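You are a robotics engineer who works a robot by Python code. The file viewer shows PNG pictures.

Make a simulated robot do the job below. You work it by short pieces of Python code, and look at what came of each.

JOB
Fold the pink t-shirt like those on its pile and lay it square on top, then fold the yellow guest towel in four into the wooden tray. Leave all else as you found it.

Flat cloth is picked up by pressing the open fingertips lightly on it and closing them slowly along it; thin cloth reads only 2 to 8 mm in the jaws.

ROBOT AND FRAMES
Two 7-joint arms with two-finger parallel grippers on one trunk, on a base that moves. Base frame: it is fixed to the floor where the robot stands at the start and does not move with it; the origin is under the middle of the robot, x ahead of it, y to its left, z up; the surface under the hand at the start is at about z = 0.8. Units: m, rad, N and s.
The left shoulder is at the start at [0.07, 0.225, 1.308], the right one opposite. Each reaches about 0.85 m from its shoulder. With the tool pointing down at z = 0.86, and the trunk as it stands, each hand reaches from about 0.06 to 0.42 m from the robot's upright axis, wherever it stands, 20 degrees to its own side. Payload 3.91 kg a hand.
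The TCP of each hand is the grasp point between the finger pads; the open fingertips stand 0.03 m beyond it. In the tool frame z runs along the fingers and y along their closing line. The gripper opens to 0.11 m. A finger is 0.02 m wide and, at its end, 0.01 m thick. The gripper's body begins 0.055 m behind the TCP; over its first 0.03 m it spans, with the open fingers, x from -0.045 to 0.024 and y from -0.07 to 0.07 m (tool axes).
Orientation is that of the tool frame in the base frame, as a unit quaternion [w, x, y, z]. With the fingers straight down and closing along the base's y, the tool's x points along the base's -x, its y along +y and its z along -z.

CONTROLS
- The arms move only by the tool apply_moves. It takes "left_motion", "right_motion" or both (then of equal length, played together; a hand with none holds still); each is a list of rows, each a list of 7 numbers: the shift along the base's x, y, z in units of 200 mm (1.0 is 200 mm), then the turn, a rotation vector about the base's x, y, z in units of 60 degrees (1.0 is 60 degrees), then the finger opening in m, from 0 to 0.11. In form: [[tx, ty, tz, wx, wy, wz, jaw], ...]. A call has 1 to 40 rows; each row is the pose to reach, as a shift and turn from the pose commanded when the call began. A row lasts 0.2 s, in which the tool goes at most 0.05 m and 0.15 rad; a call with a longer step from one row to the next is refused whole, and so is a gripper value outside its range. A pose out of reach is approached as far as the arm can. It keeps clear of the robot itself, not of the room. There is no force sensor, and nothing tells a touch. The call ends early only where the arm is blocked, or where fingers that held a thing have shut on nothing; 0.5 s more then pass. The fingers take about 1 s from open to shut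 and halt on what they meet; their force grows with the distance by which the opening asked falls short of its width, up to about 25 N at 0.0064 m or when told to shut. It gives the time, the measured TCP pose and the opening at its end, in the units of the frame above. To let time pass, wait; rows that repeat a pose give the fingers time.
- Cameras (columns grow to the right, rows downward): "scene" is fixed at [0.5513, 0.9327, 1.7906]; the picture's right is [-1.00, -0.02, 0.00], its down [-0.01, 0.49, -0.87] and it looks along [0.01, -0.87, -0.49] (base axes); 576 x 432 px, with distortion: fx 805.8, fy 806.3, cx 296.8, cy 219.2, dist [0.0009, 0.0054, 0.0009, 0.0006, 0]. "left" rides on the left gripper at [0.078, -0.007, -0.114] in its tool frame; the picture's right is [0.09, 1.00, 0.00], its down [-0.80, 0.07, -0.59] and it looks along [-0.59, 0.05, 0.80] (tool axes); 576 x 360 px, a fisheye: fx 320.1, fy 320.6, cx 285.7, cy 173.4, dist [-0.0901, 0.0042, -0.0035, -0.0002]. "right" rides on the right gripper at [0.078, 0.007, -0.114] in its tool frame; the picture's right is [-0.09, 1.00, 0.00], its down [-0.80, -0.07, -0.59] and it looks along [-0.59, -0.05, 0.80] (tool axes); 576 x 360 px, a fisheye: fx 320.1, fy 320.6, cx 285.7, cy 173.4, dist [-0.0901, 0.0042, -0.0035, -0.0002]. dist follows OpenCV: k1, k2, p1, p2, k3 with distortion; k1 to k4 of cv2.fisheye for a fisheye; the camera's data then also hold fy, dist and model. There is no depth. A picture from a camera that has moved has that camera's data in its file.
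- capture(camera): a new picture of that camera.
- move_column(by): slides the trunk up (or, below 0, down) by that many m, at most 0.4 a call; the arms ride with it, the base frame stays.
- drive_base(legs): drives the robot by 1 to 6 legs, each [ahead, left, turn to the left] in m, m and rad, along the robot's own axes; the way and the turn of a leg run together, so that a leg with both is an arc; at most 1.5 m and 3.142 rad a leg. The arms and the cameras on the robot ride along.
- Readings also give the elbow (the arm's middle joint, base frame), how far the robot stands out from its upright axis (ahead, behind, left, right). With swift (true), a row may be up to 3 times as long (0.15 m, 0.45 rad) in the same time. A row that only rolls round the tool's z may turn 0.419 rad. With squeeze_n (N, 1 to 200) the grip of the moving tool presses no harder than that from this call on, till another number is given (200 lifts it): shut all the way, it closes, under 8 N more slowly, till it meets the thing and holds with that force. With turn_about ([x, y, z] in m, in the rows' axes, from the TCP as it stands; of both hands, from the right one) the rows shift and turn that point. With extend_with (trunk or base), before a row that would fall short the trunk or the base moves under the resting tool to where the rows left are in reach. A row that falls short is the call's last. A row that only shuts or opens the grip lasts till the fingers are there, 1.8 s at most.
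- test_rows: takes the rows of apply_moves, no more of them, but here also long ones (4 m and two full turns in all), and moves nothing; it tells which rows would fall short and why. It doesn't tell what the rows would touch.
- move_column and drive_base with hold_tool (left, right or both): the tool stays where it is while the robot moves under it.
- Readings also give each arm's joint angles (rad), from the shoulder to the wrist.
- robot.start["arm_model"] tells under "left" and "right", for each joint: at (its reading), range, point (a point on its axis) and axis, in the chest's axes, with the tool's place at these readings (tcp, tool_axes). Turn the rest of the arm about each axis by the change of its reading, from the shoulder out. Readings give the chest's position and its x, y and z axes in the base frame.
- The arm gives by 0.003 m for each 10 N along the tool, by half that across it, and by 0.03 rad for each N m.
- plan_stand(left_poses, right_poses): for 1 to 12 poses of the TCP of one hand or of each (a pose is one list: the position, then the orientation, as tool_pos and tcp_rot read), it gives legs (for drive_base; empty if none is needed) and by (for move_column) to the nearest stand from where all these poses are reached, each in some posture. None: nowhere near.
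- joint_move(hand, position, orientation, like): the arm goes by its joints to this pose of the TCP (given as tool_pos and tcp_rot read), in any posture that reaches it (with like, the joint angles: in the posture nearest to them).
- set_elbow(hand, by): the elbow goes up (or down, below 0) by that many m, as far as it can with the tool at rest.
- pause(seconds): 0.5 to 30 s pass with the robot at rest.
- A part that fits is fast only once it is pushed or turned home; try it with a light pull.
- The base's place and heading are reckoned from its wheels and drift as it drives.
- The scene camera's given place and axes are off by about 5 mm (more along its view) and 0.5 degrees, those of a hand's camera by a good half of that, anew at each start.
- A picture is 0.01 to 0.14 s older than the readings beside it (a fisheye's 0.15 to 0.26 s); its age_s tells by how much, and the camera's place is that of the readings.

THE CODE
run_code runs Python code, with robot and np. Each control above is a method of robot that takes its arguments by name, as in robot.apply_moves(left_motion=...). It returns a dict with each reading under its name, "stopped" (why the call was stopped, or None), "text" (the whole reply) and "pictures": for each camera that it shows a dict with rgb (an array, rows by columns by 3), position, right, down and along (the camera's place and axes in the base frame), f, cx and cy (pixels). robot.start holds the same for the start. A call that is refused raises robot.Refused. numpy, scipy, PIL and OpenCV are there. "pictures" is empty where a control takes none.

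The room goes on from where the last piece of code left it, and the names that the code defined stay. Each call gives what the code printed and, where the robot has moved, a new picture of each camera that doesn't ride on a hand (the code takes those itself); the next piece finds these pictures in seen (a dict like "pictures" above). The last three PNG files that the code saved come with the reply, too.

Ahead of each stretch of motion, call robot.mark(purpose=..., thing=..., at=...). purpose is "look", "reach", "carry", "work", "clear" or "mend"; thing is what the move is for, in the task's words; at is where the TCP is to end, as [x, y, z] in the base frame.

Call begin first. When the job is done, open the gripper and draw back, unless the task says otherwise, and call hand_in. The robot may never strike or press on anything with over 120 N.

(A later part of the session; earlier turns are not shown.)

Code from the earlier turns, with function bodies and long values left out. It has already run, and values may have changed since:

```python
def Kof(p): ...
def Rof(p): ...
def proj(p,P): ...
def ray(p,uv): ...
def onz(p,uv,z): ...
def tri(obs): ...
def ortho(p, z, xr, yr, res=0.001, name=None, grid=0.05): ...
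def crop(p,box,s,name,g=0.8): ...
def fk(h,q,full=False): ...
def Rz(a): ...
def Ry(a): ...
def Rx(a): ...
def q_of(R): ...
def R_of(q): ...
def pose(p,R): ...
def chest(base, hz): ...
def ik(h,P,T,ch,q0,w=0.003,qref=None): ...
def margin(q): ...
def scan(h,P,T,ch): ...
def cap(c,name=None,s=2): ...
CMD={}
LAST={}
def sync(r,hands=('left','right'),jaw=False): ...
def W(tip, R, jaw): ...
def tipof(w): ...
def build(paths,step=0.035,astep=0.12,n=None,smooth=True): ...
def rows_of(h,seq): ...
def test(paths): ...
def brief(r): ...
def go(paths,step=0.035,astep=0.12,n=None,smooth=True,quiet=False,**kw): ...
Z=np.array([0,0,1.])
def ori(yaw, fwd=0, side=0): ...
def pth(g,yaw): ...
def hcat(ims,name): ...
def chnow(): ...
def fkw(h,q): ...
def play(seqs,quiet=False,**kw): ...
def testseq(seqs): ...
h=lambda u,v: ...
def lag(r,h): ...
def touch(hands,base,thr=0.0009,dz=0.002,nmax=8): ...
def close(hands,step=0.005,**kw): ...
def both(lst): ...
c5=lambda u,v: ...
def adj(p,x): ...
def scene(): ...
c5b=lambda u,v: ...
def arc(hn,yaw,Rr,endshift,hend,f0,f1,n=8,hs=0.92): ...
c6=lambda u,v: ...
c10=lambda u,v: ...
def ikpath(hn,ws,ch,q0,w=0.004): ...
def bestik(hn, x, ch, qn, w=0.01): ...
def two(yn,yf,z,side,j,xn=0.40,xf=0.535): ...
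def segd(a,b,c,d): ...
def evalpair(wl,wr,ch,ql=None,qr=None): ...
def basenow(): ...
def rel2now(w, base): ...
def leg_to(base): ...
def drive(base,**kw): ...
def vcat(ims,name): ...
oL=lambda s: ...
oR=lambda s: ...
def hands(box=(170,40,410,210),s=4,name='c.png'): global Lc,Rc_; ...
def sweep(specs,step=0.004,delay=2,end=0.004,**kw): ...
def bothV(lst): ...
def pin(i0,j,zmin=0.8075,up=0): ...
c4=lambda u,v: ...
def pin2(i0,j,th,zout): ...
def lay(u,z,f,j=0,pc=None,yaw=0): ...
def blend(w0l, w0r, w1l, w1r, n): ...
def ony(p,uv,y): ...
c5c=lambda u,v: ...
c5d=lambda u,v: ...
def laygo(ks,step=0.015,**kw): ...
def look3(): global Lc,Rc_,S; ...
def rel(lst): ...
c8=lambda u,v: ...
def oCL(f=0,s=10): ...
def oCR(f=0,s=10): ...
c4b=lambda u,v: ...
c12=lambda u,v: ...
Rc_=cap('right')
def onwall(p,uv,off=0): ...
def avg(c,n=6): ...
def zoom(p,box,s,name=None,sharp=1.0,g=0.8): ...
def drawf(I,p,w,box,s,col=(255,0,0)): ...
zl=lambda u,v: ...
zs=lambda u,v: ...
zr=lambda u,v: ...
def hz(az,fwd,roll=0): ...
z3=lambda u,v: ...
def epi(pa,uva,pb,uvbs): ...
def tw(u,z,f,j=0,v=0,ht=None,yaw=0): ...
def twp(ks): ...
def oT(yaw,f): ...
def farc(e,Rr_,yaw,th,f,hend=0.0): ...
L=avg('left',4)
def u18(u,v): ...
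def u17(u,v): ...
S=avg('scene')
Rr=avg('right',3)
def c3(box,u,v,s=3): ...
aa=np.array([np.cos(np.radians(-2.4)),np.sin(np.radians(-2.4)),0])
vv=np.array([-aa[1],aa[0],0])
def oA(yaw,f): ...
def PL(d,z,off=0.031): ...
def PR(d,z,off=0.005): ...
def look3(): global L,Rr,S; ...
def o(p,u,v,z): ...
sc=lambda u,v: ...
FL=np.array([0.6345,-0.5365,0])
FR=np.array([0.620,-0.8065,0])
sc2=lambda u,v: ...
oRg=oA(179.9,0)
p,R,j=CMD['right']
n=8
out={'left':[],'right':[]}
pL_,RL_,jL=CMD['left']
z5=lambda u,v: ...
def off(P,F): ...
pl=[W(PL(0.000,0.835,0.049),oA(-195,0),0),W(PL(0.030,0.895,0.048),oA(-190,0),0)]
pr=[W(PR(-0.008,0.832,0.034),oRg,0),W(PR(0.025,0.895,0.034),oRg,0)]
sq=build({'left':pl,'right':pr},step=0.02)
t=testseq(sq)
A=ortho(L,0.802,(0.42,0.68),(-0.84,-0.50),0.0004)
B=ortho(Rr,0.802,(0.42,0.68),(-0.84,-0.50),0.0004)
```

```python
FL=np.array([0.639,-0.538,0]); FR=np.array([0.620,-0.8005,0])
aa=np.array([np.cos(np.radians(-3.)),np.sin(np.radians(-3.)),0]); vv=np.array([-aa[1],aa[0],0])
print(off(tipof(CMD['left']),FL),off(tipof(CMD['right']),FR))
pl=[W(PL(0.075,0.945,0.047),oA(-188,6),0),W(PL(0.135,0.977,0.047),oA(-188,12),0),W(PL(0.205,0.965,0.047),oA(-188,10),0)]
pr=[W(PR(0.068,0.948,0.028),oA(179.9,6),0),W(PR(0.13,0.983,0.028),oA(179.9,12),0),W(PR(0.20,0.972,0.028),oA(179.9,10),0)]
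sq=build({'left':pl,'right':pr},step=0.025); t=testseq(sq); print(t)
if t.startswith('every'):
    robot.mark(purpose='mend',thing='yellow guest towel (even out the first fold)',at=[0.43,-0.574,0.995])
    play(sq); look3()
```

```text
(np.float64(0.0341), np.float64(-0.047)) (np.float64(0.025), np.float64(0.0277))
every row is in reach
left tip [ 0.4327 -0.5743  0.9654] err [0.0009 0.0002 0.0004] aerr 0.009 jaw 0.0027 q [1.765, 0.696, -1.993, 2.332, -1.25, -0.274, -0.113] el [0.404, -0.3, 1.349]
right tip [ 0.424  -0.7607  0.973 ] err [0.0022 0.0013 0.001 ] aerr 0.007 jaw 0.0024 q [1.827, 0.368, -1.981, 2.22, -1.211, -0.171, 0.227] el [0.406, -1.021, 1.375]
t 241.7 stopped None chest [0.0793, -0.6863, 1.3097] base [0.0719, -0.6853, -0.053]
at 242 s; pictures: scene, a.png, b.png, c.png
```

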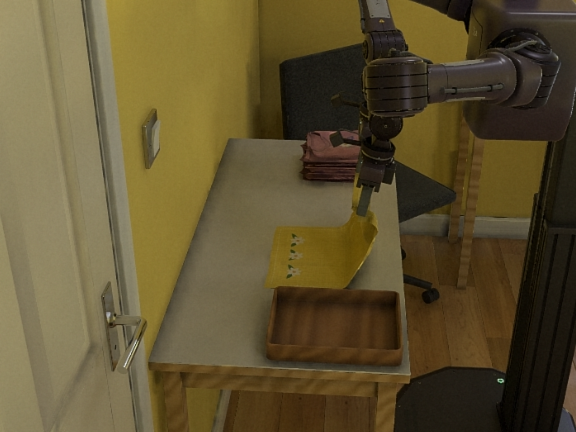

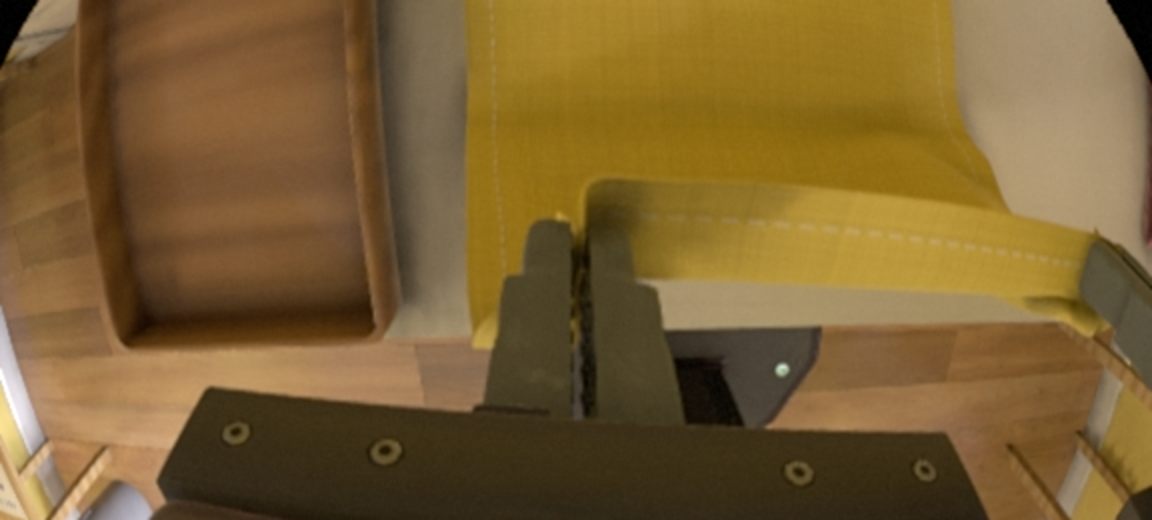

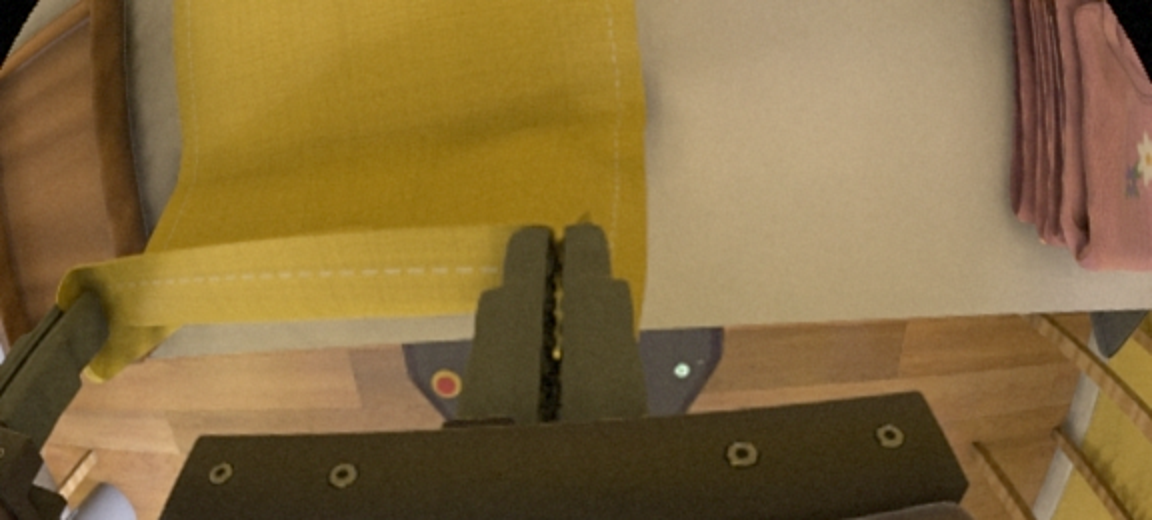

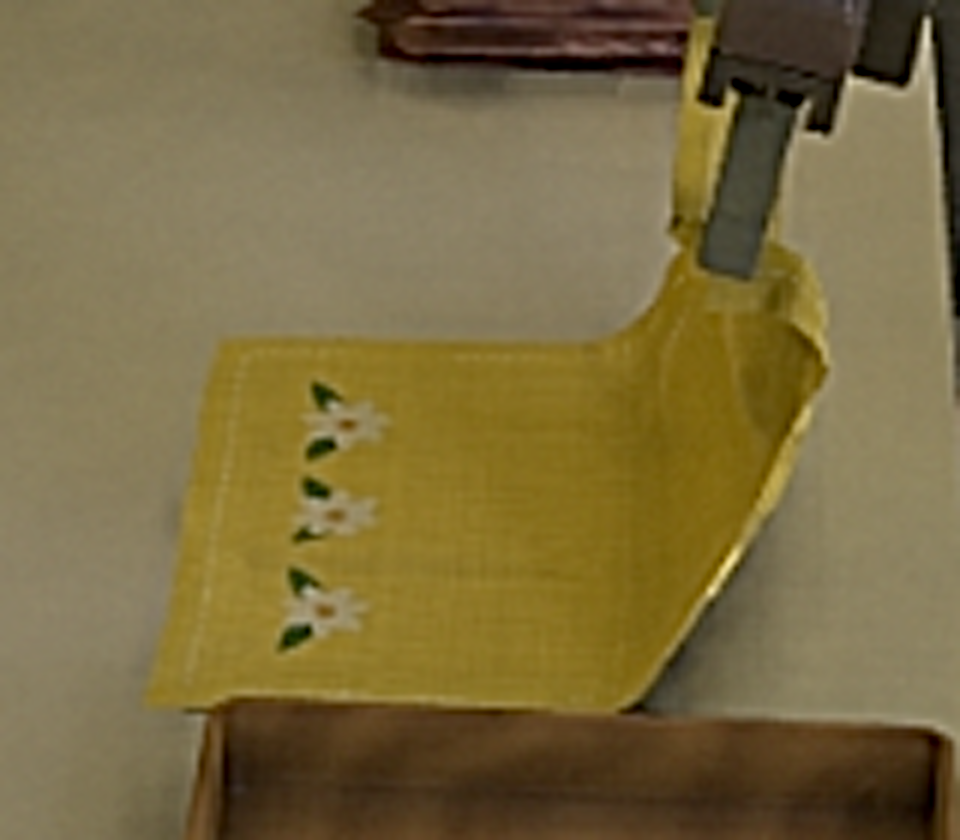

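```python
pl=[W(PL(0.195,0.938,0.047),oA(-188,10),0),W(PL(0.125,0.928,0.047),oA(-188,10),0),W(PL(0.066,0.878,0.047),oA(-188,5),0),W(PL(0.036,0.832,0.047),oA(-188,0),0)]
pr=[W(PR(0.190,0.945,0.028),oA(179.9,10),0),W(PR(0.118,0.933,0.028),oA(179.9,10),0),W(PR(0.058,0.880,0.028),oA(179.9,5),0),W(PR(0.028,0.832,0.028),oA(179.9,0),0)]
sq=build({'left':pl,'right':pr},step=0.022); t=testseq(sq); print(t)
if t.startswith('every'):
    robot.mark(purpose='work',thing='yellow guest towel (first fold)',at=[0.60,-0.583,0.862])
    play(sq); look3()
```

```text
every row is in reach
left tip [ 0.6013 -0.5841  0.8322] err [ 0.0007 -0.0009  0.0002] aerr 0.005 jaw 0.0026 q [1.496, 0.367, -2.098, 1.325, -1.011, 0.058, -0.707] el [0.445, -0.39, 1.279]
right tip [ 0.5942 -0.7696  0.8324] err [0.0006 0.0014 0.0004] aerr 0.006 jaw 0.0024 q [1.513, 0.138, -2.159, 1.211, -0.979, 0.14, -0.442] el [0.429, -0.956, 1.282]
t 245.1 stopped None chest [0.0816, -0.6866, 1.3103] base [0.072, -0.6853, -0.053]
at 245 s; pictures: scene, a.png, b.png, c.png
```

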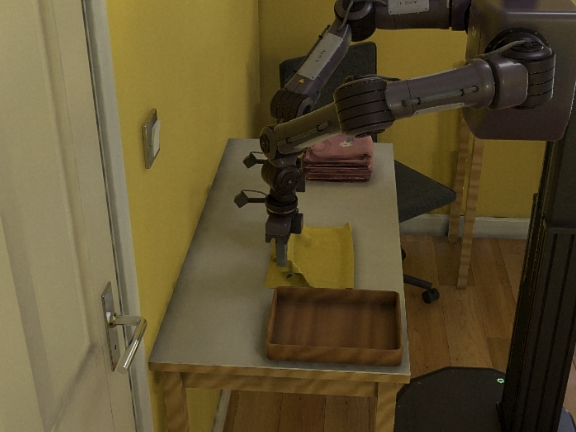

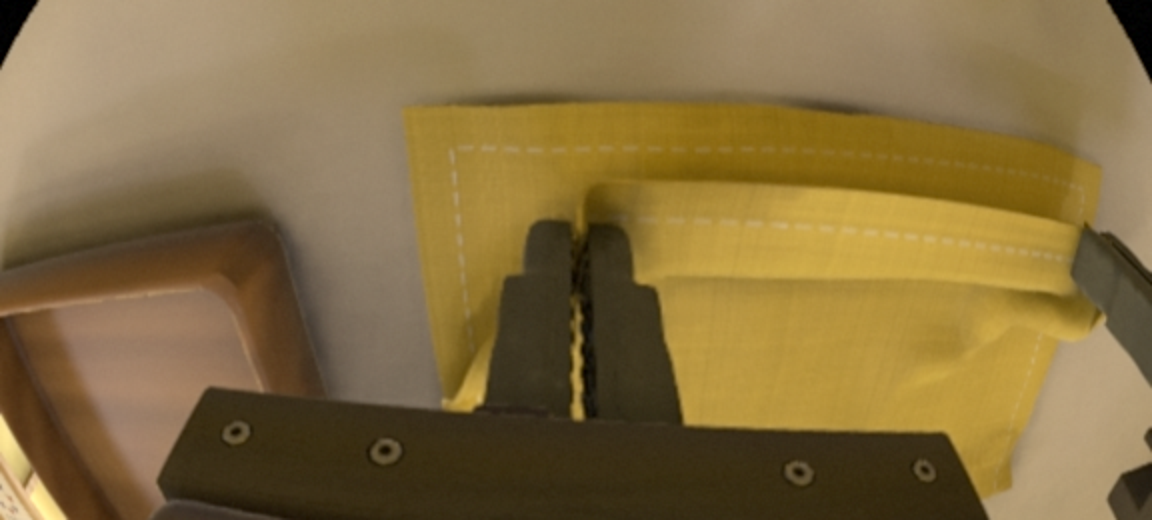

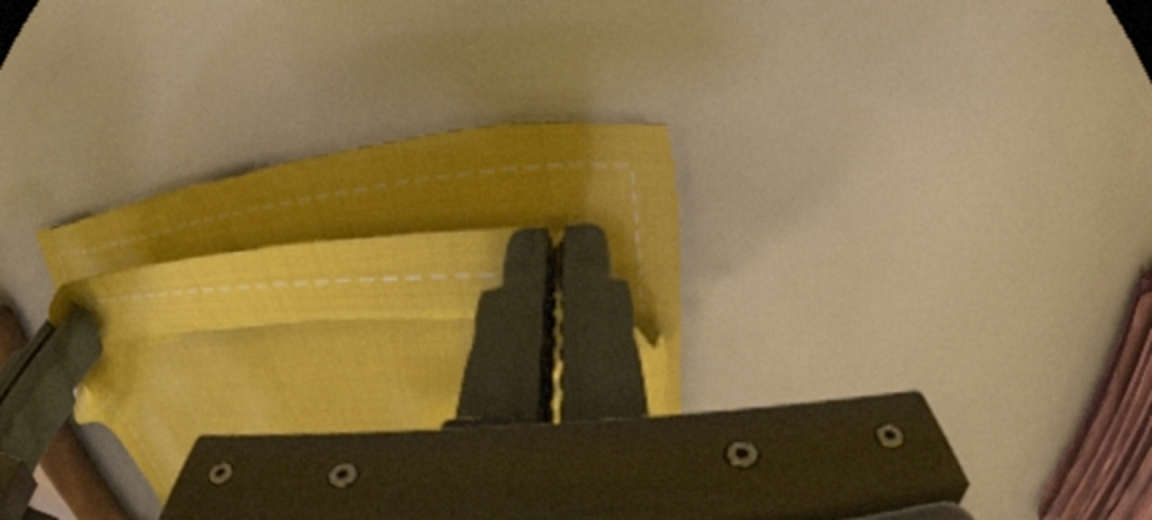

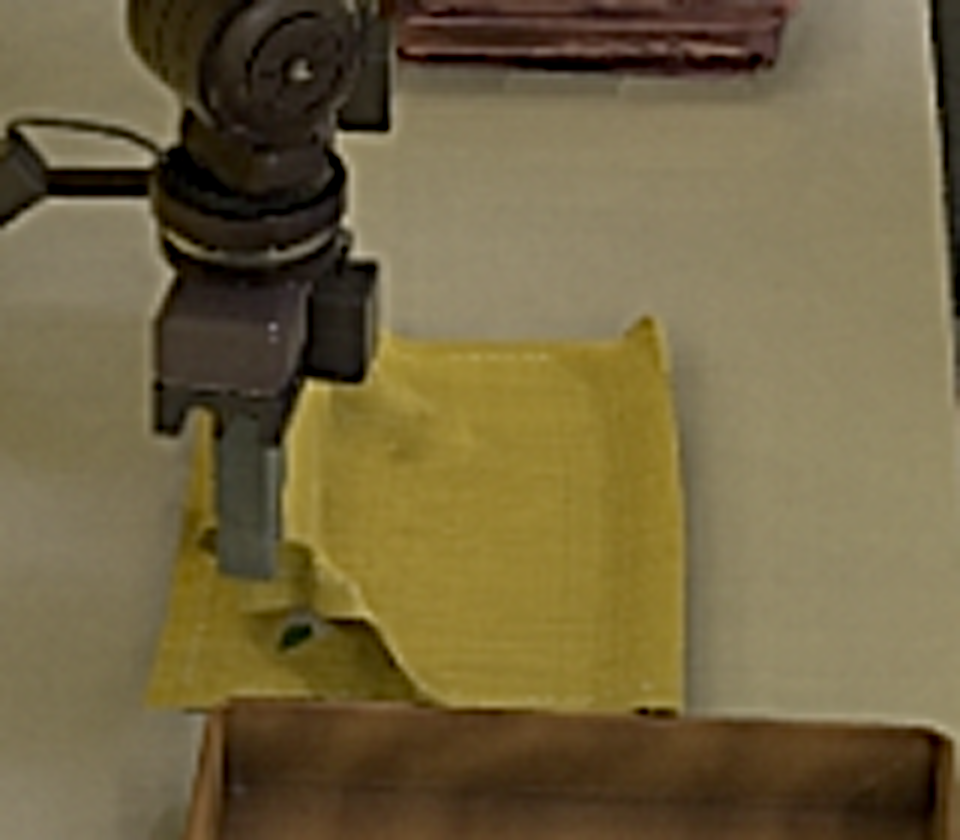

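```python
zoom(S,(258,235,318,295),14,'b.png',g=0.7)
hcat([zoom(L,(200,60,340,215),6,g=0.7),zoom(Rr,(220,60,360,215),6,g=0.7)],'a.png')
print('lower L',o(L,404,108,.802),o(L,700,103,.802),'lower R',o(Rr,666,125,.802),o(Rr,480,128,.802))
print('top L',o(L,680,181,.831),'top R',o(Rr,480,229,.831))
print('fold',onz(S,sc(685,708),.808),o(L,1011,487,.81))
print(tri([(L,h(680,181)),(Rr,h(112,272))]))
```

```text
lower L [ 0.6401 -0.5394  0.802 ] [ 0.6327 -0.623   0.802 ] lower R [ 0.6179 -0.7987  0.802 ] [ 0.624  -0.7463  0.802 ]
top L [ 0.6203 -0.6121  0.831 ] top R [ 0.6052 -0.7467  0.831 ]
fold [[ 0.44291923 -0.52521069  0.808     ]] [ 0.4408 -0.8068  0.81  ]
(array([ 0.61743499, -0.6125845 ,  0.82814792]), [0.0016, 0.0016])
at 245 s; pictures: b.png, a.png
```

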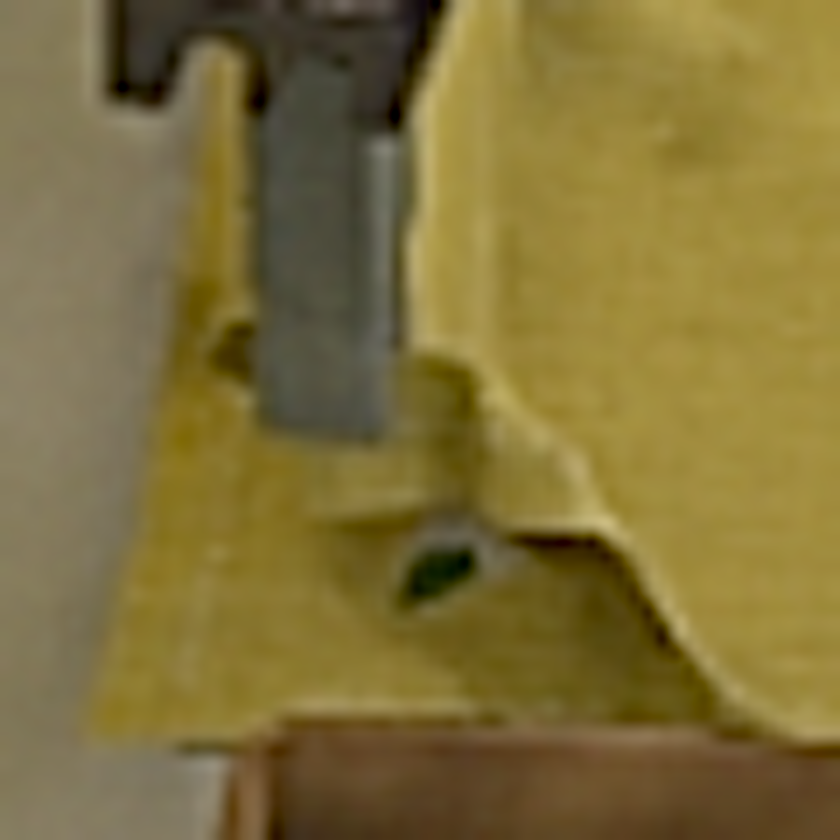

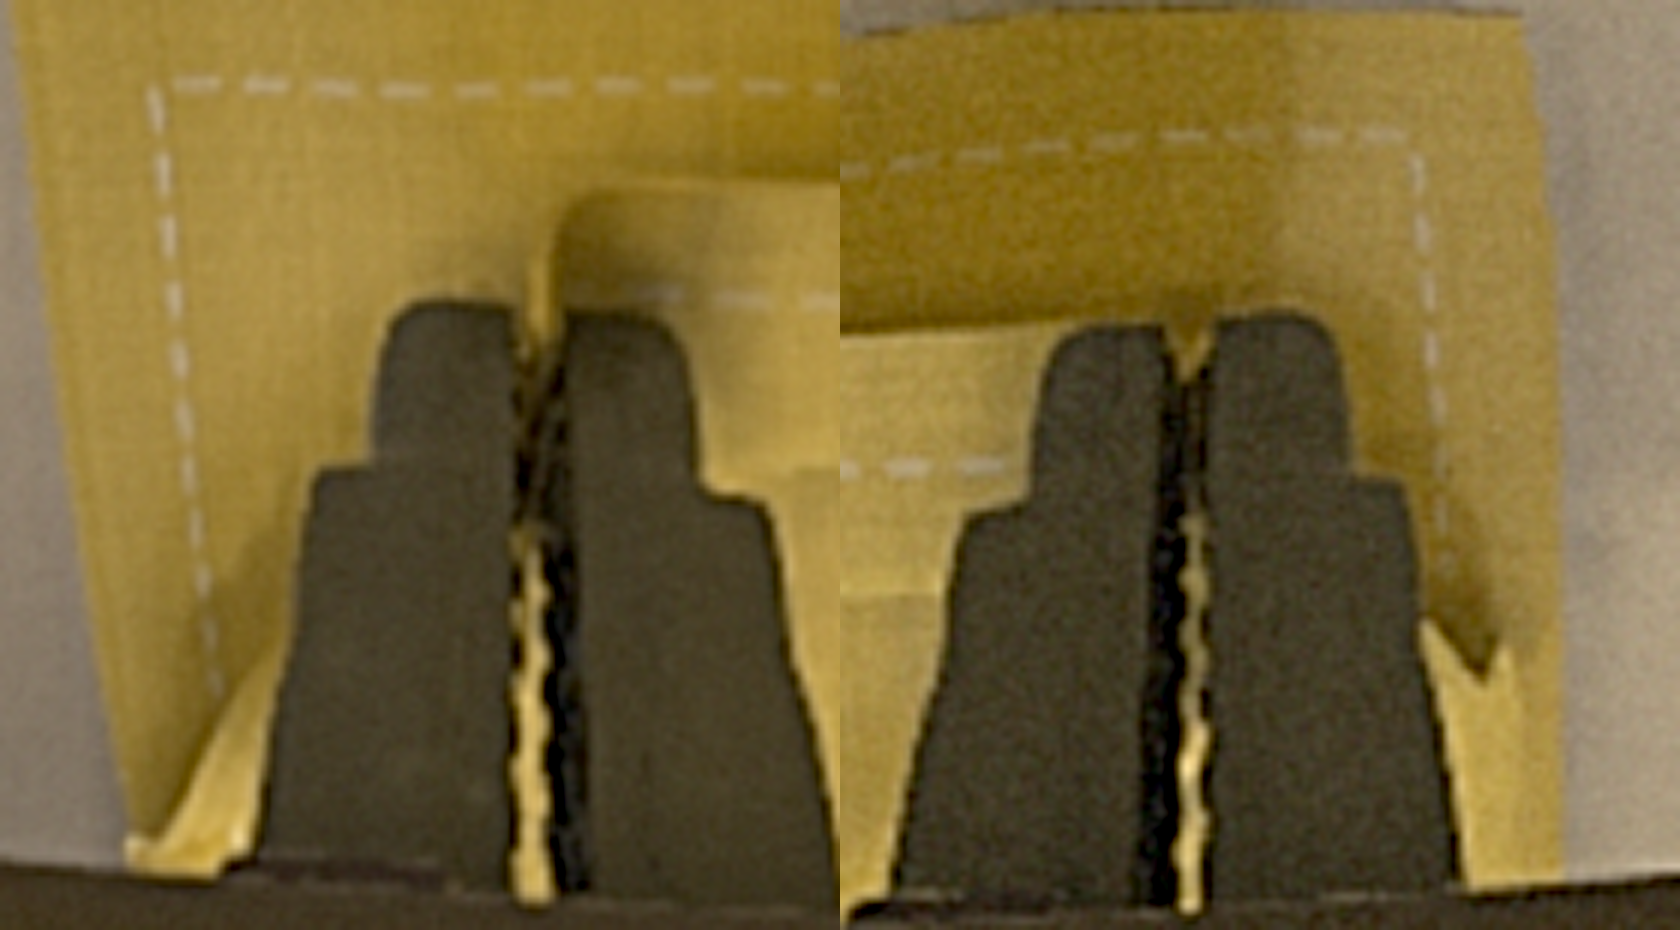

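```python
oLd=oA(-186,0); oRd=oA(179.9,0)
pl=[W((0.611,-0.5835,0.819),oLd,0),W((0.614,-0.594,0.806),oLd,0)]
pr=[W((0.607,-0.7725,0.817),oRd,0),W((0.610,-0.763,0.805),oRd,0)]
sq=build({'left':pl,'right':pr},n=[2,3],smooth=False); t=testseq(sq); print(t)
robot.mark(purpose='work',thing='yellow guest towel (first fold)',at=[0.614,-0.594,0.836])
play(sq); look3()
hcat([zoom(L,(200,60,340,215),6,g=0.7),zoom(Rr,(220,60,360,215),6,g=0.7)],'a.png'); zoom(S,(258,235,318,295),14,'b.png',g=0.7)
```

```text
every row is in reach
left tip [ 0.6147 -0.5935  0.8069] err [0.0008 0.0006 0.0009] aerr 0.006 jaw 0.0026 q [1.428, 0.283, -2.103, 1.162, -0.986, 0.087, -0.719] el [0.448, -0.415, 1.259]
right tip [ 0.611  -0.7629  0.8049] err [ 0.0009  0.0001 -0.0001] aerr 0.006 jaw 0.0024 q [1.436, 0.044, -2.194, 1.016, -0.953, 0.188, -0.499] el [0.428, -0.928, 1.259]
t 246.5 stopped None chest [0.0805, -0.6865, 1.3103] base [0.0719, -0.6853, -0.053]
at 247 s; pictures: scene, c.png, a.png, b.png
```

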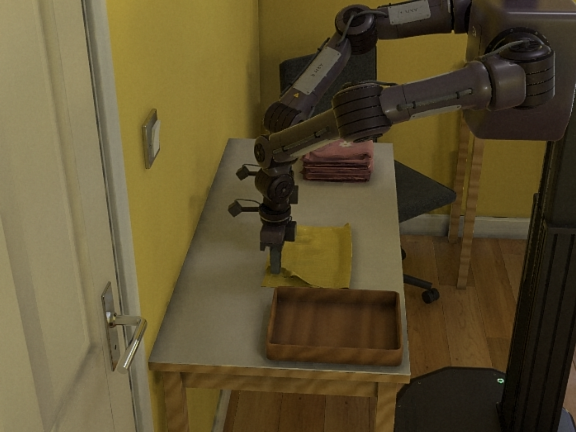

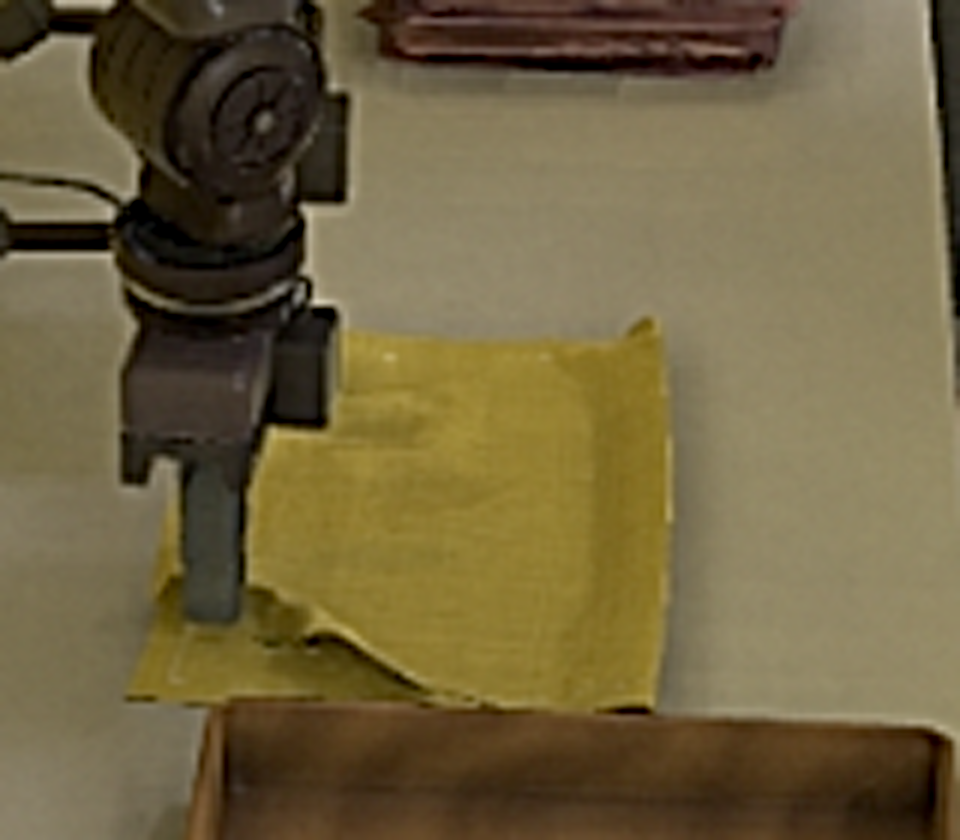

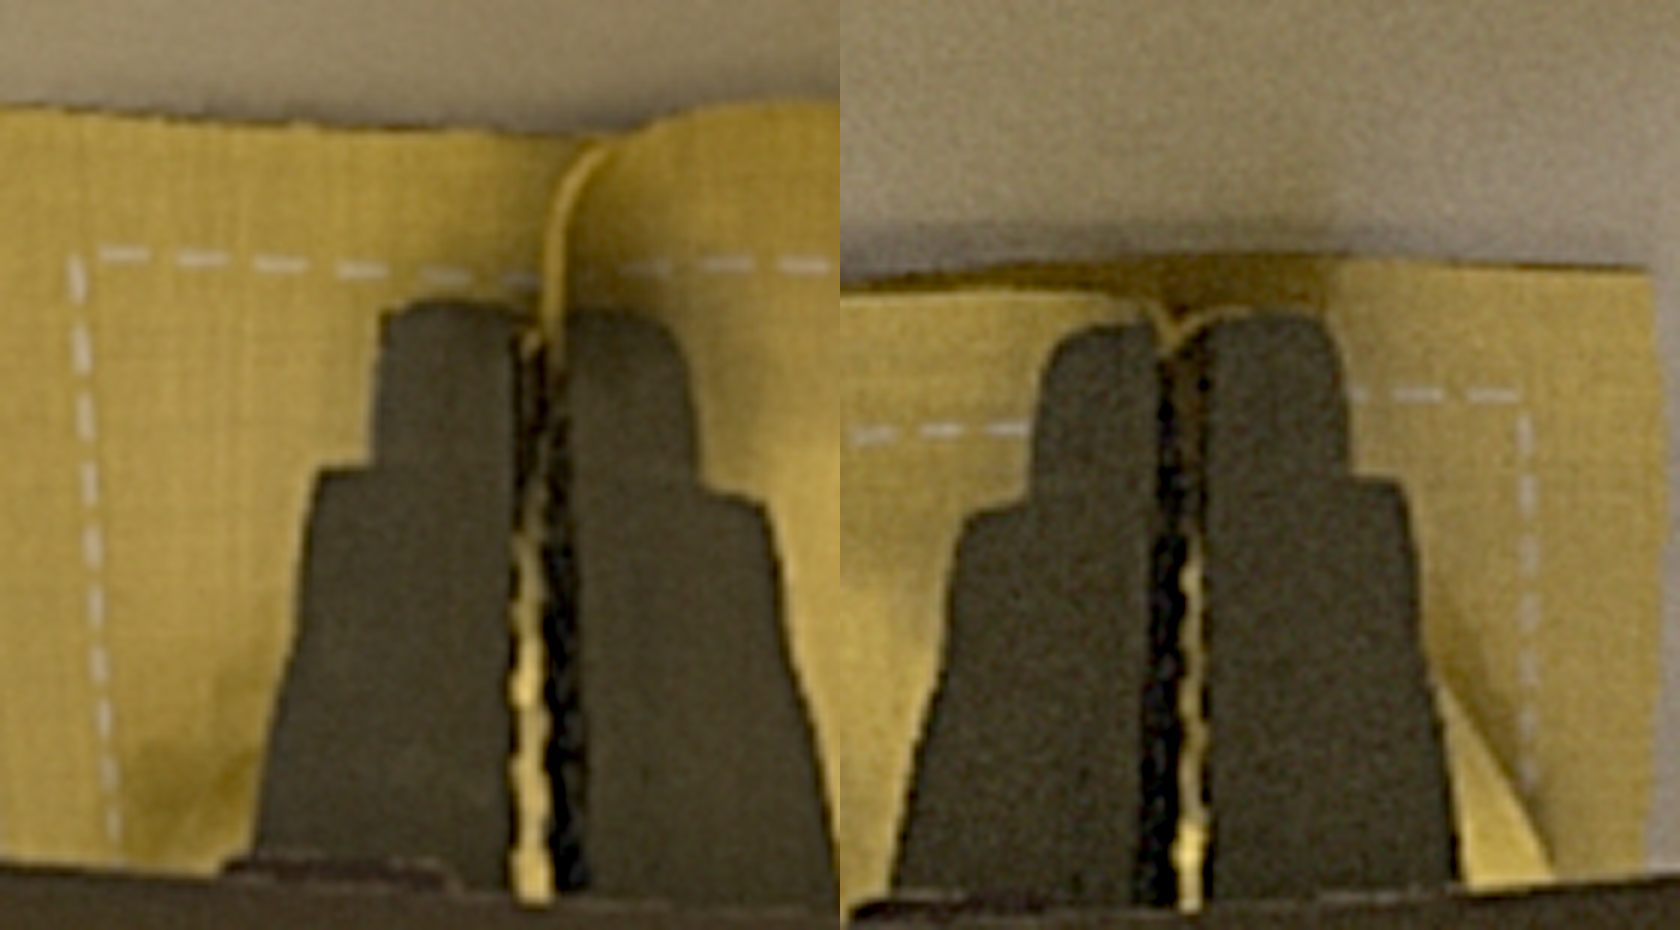

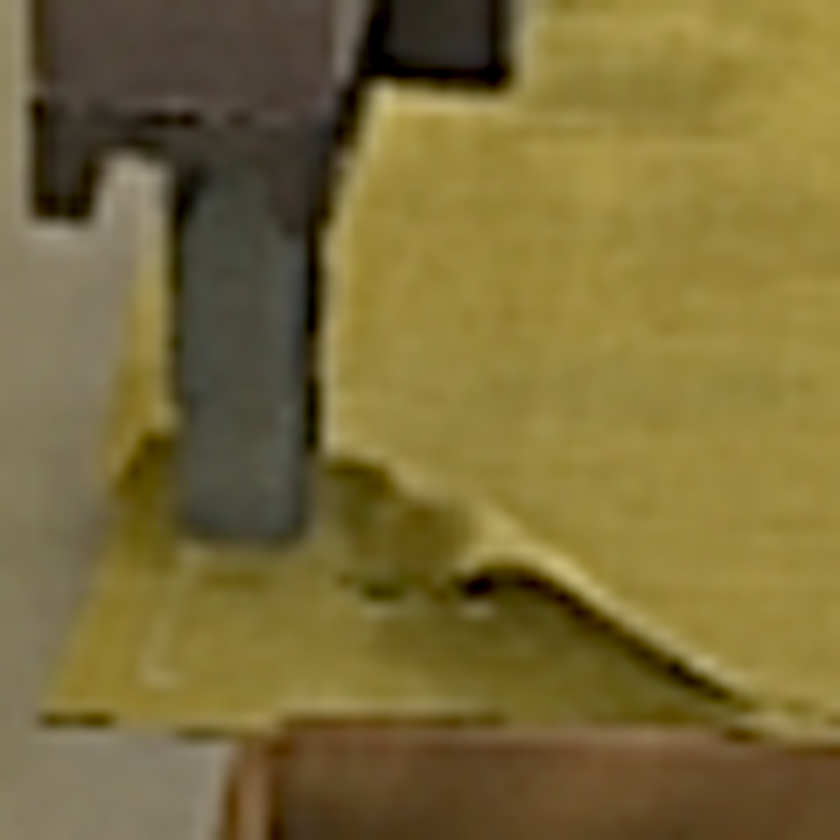

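```python
robot.mark(purpose='work',thing='yellow guest towel (smooth the corners)',at=[0.614,-0.57,0.836])
a0=np.array([0.6135,-0.585,0.8058]); b0=np.array([0.6100,-0.772,0.8030])
yl=-oLd[:,1]; yl=yl*np.sign(yl[1]); yr=-vv
out={'left':[W((a0+tipof(CMD['left']))/2,oLd,0),W(a0,oLd,0)],'right':[W((b0+tipof(CMD['right']))/2,oRd,0),W(b0,oRd,0)]}
js=[0.006,0.012,0.018,0.024,0.030,0.030,0.030]; sh=[0,0,0.0015,0.0045,0.0075,0.0105,0.0135]
for j,s in zip(js,sh):
    out['left'].append(W(a0+yl*s*1.05-Z*0.0012,oLd,j+0.002)); out['right'].append(W(b0+yr*s*0.9-Z*0.0003,oRd,j-0.002))
play(out); look3()
hcat([zoom(L,(180,60,360,215),5,g=0.7),zoom(Rr,(200,60,380,215),5,g=0.7)],'a.png'); zoom(S,(258,235,318,295),14,'b.png',g=0.7)
```

```text
left tip [ 0.6158 -0.5708  0.804 ] err [ 0.0001  0.0003 -0.0006] aerr 0.007 jaw 0.0317 q [1.431, 0.339, -2.115, 1.194, -0.965, 0.077, -0.75] el [0.445, -0.398, 1.26]
right tip [ 0.6108 -0.7834  0.8029] err [0.0015 0.0007 0.0002] aerr 0.005 jaw 0.0285 q [1.442, 0.094, -2.199, 1.047, -0.941, 0.183, -0.522] el [0.427, -0.943, 1.26]
t 249.2 stopped None chest [0.0807, -0.6864, 1.3103] base [0.0719, -0.6853, -0.053]
at 249 s; pictures: scene, c.png, a.png, b.png
```

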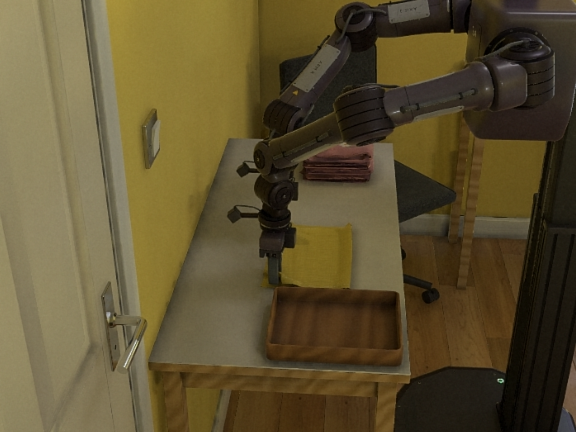

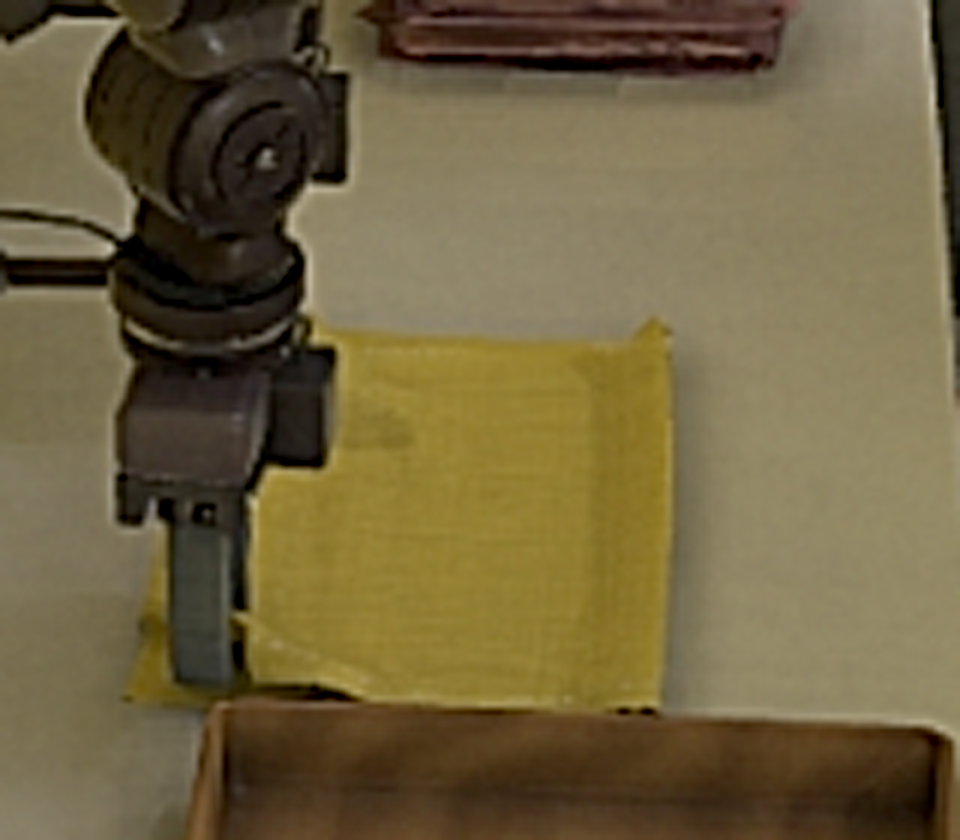

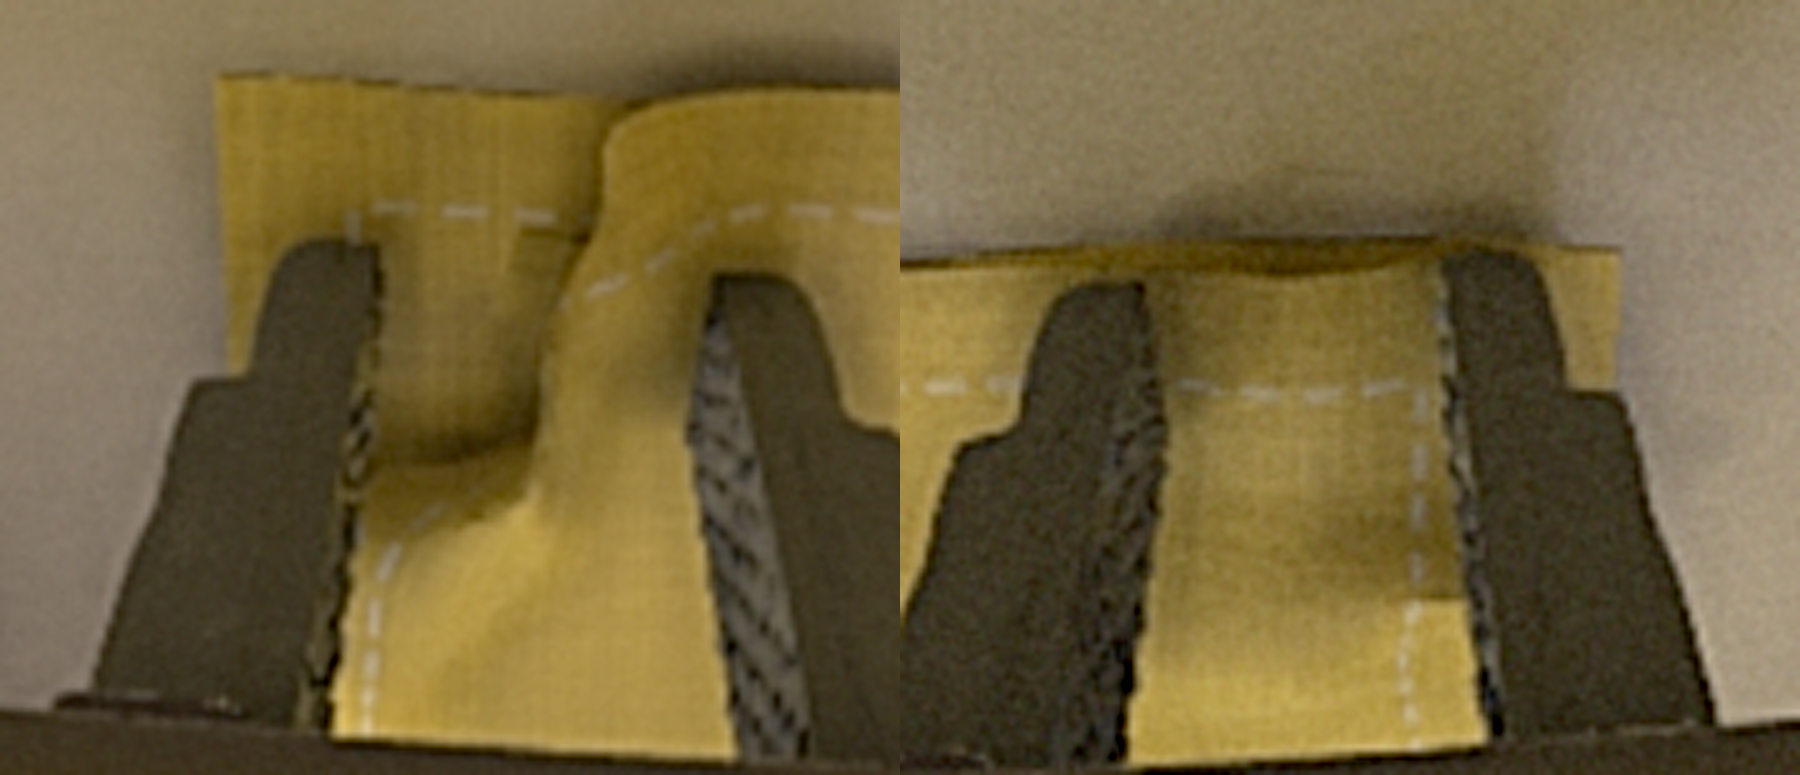

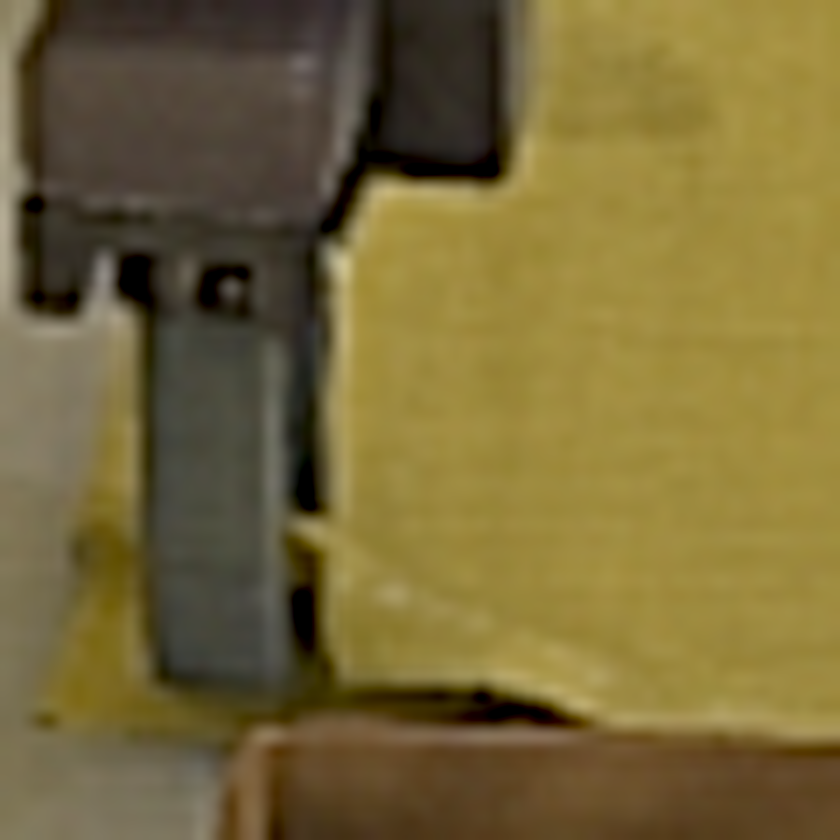

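```python
robot.mark(purpose='clear',thing='yellow guest towel (first fold)',at=[0.618,-0.572,0.865])
go({'left':[W((0.618,-0.572,0.835),oLd,0.032)],'right':[W((0.611,-0.784,0.86),oRd,0.036)]},step=0.02)
look3()
hcat([zoom(L,(180,60,360,215),5,g=0.7),zoom(Rr,(200,40,380,195),5,g=0.7)],'a.png'); zoom(S,(258,235,318,295),14,'b.png',g=0.7)
```

```text
left tip [ 0.6188 -0.5722  0.8343] err [ 0.0007 -0.0001 -0.0007] aerr 0.006 jaw 0.0316 q [1.491, 0.367, -2.089, 1.257, -1.018, 0.086, -0.733] el [0.445, -0.39, 1.277]
right tip [ 0.6122 -0.7838  0.86  ] err [0.0013 0.0002 0.    ] aerr 0.005 jaw 0.0362 q [1.56, 0.159, -2.14, 1.19, -1.028, 0.19, -0.49] el [0.429, -0.962, 1.297]
t 250.3 stopped None chest [0.0809, -0.6868, 1.3102] base [0.0719, -0.6853, -0.053]
at 250 s; pictures: scene, c.png, a.png, b.png
```

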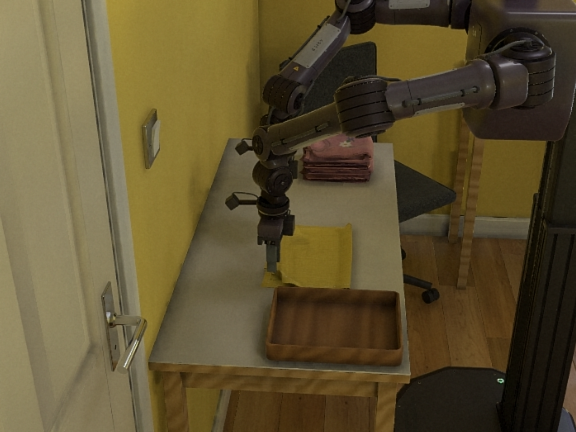

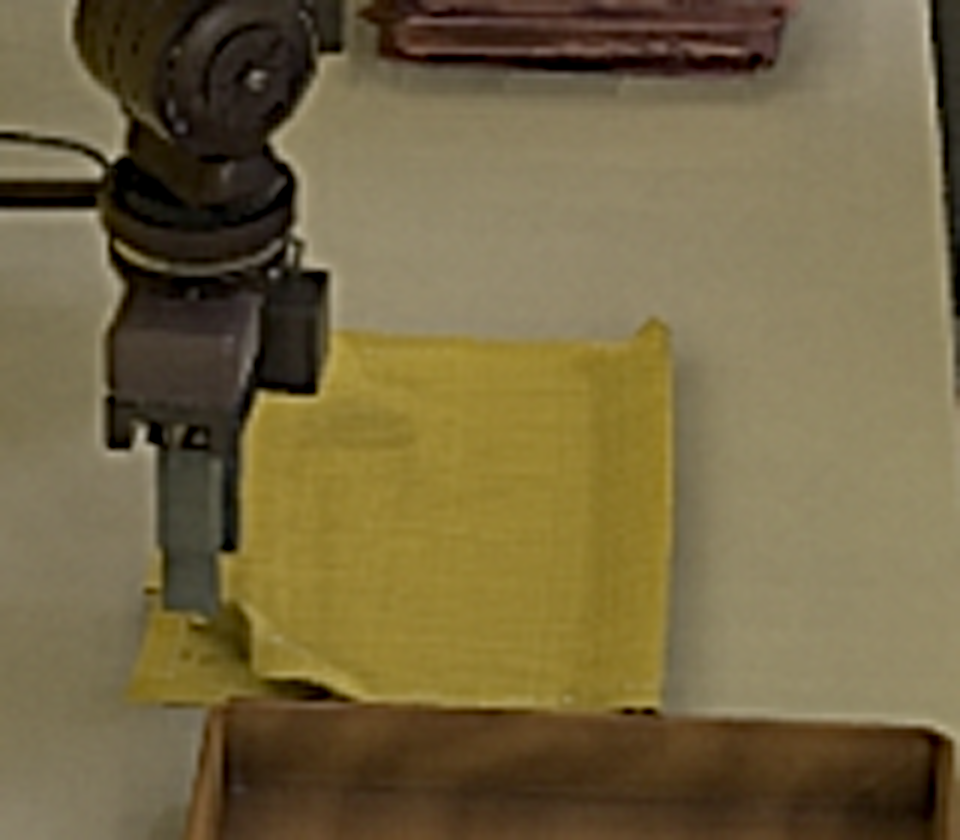

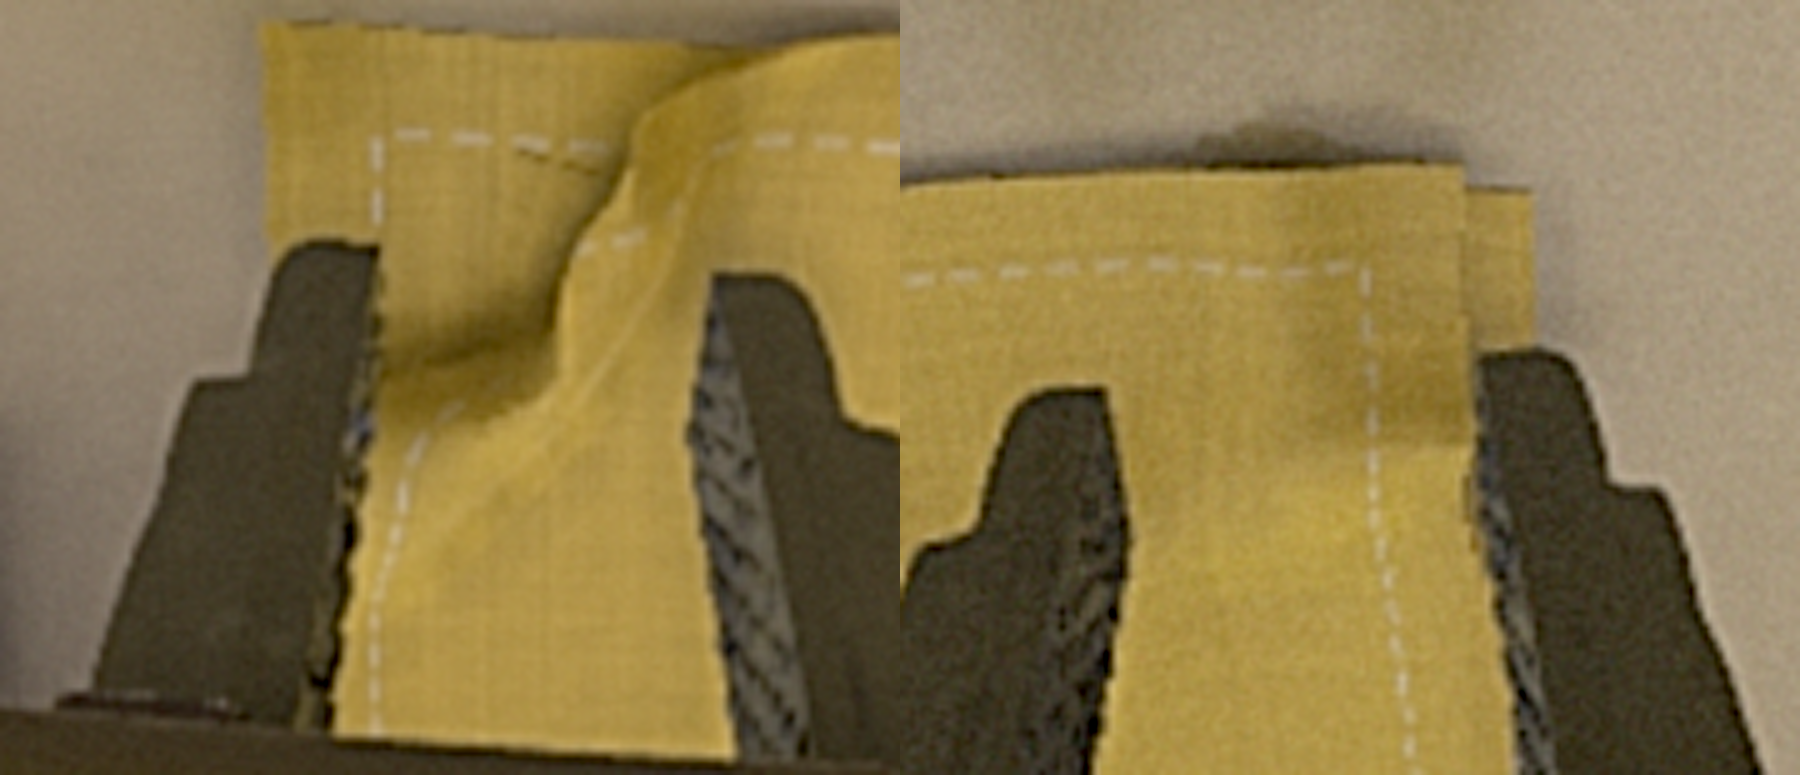

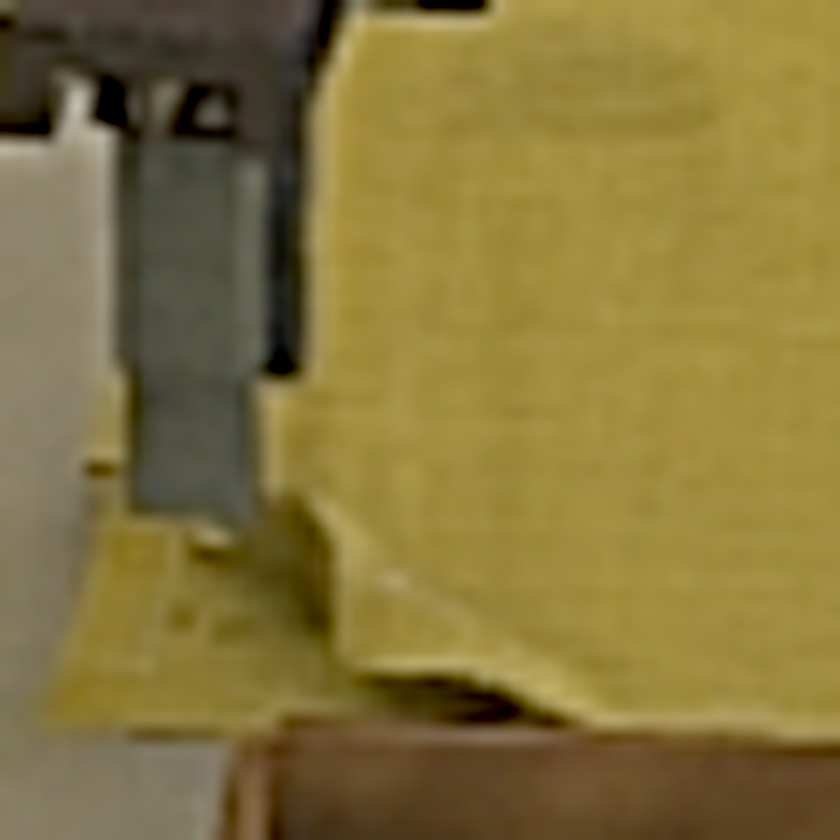

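```python
L=avg('left',6); Rr=avg('right',4); S=avg('scene')
zl=lambda u,v:(180+(u+.5)/5-.5,60+(v+.5)/5-.5)
for nm,(u,v,z) in {'corner':(517,150,.8035),'foot edge':(600,175,.8035),'lower corner':(261,23,.802),'lower edge':(690,45,.802),'left edge':(390,368,.808),'left edge2':(540,325,.805),'crest':(630,170,.818),'crest2':(560,380,.818),'top edge':(850,38,.806)}.items():
    print(nm,onz(L,zl(u,v),z)[0].round(4))
zoom(L,(235,55,345,165),9,'a.png',g=0.7,sharp=1.5)
print(LAST['text'][:400]); print(tipof(CMD['left']),tipof(CMD['right']))
```

```text
corner [ 0.6295 -0.5711  0.8035]
foot edge [ 0.6257 -0.5806  0.8035]
lower corner [ 0.6475 -0.5428  0.802 ]
lower edge [ 0.6411 -0.5917  0.802 ]
left edge [ 0.6037 -0.5539  0.808 ]
left edge2 [ 0.6068 -0.5724  0.805 ]
crest [ 0.6321 -0.5835  0.818 ]
crest2 [ 0.6063 -0.5746  0.818 ]
top edge [ 0.643  -0.6097  0.806 ]
t: 250.3
left_tool_pos: [0.6187, -0.5721, 0.8643]
left_tcp_rot: [0.001, 0.997, -0.075, 0.002]
left_grip_width: 0.0316
left_joint angles: [1.491, 0.367, -2.089, 1.257, -1.018, 0.086, -0.733]
left_elbow: [0.445, -0.39, 1.277]
right_tool_pos: [0.6123, -0.7838, 0.89]
right_tcp_rot: [0.0, 1.0, -0.024, -0.001]
right_grip_width: 0.0362
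right_joint angles: [1.56, 0.159, -2.14, 1.19, -1.028, 0.19, -0.49]
r
[ 0.618 -0.572  0.835] [ 0.611 -0.784  0.86 ]
at 250 s; pictures: a.png
```

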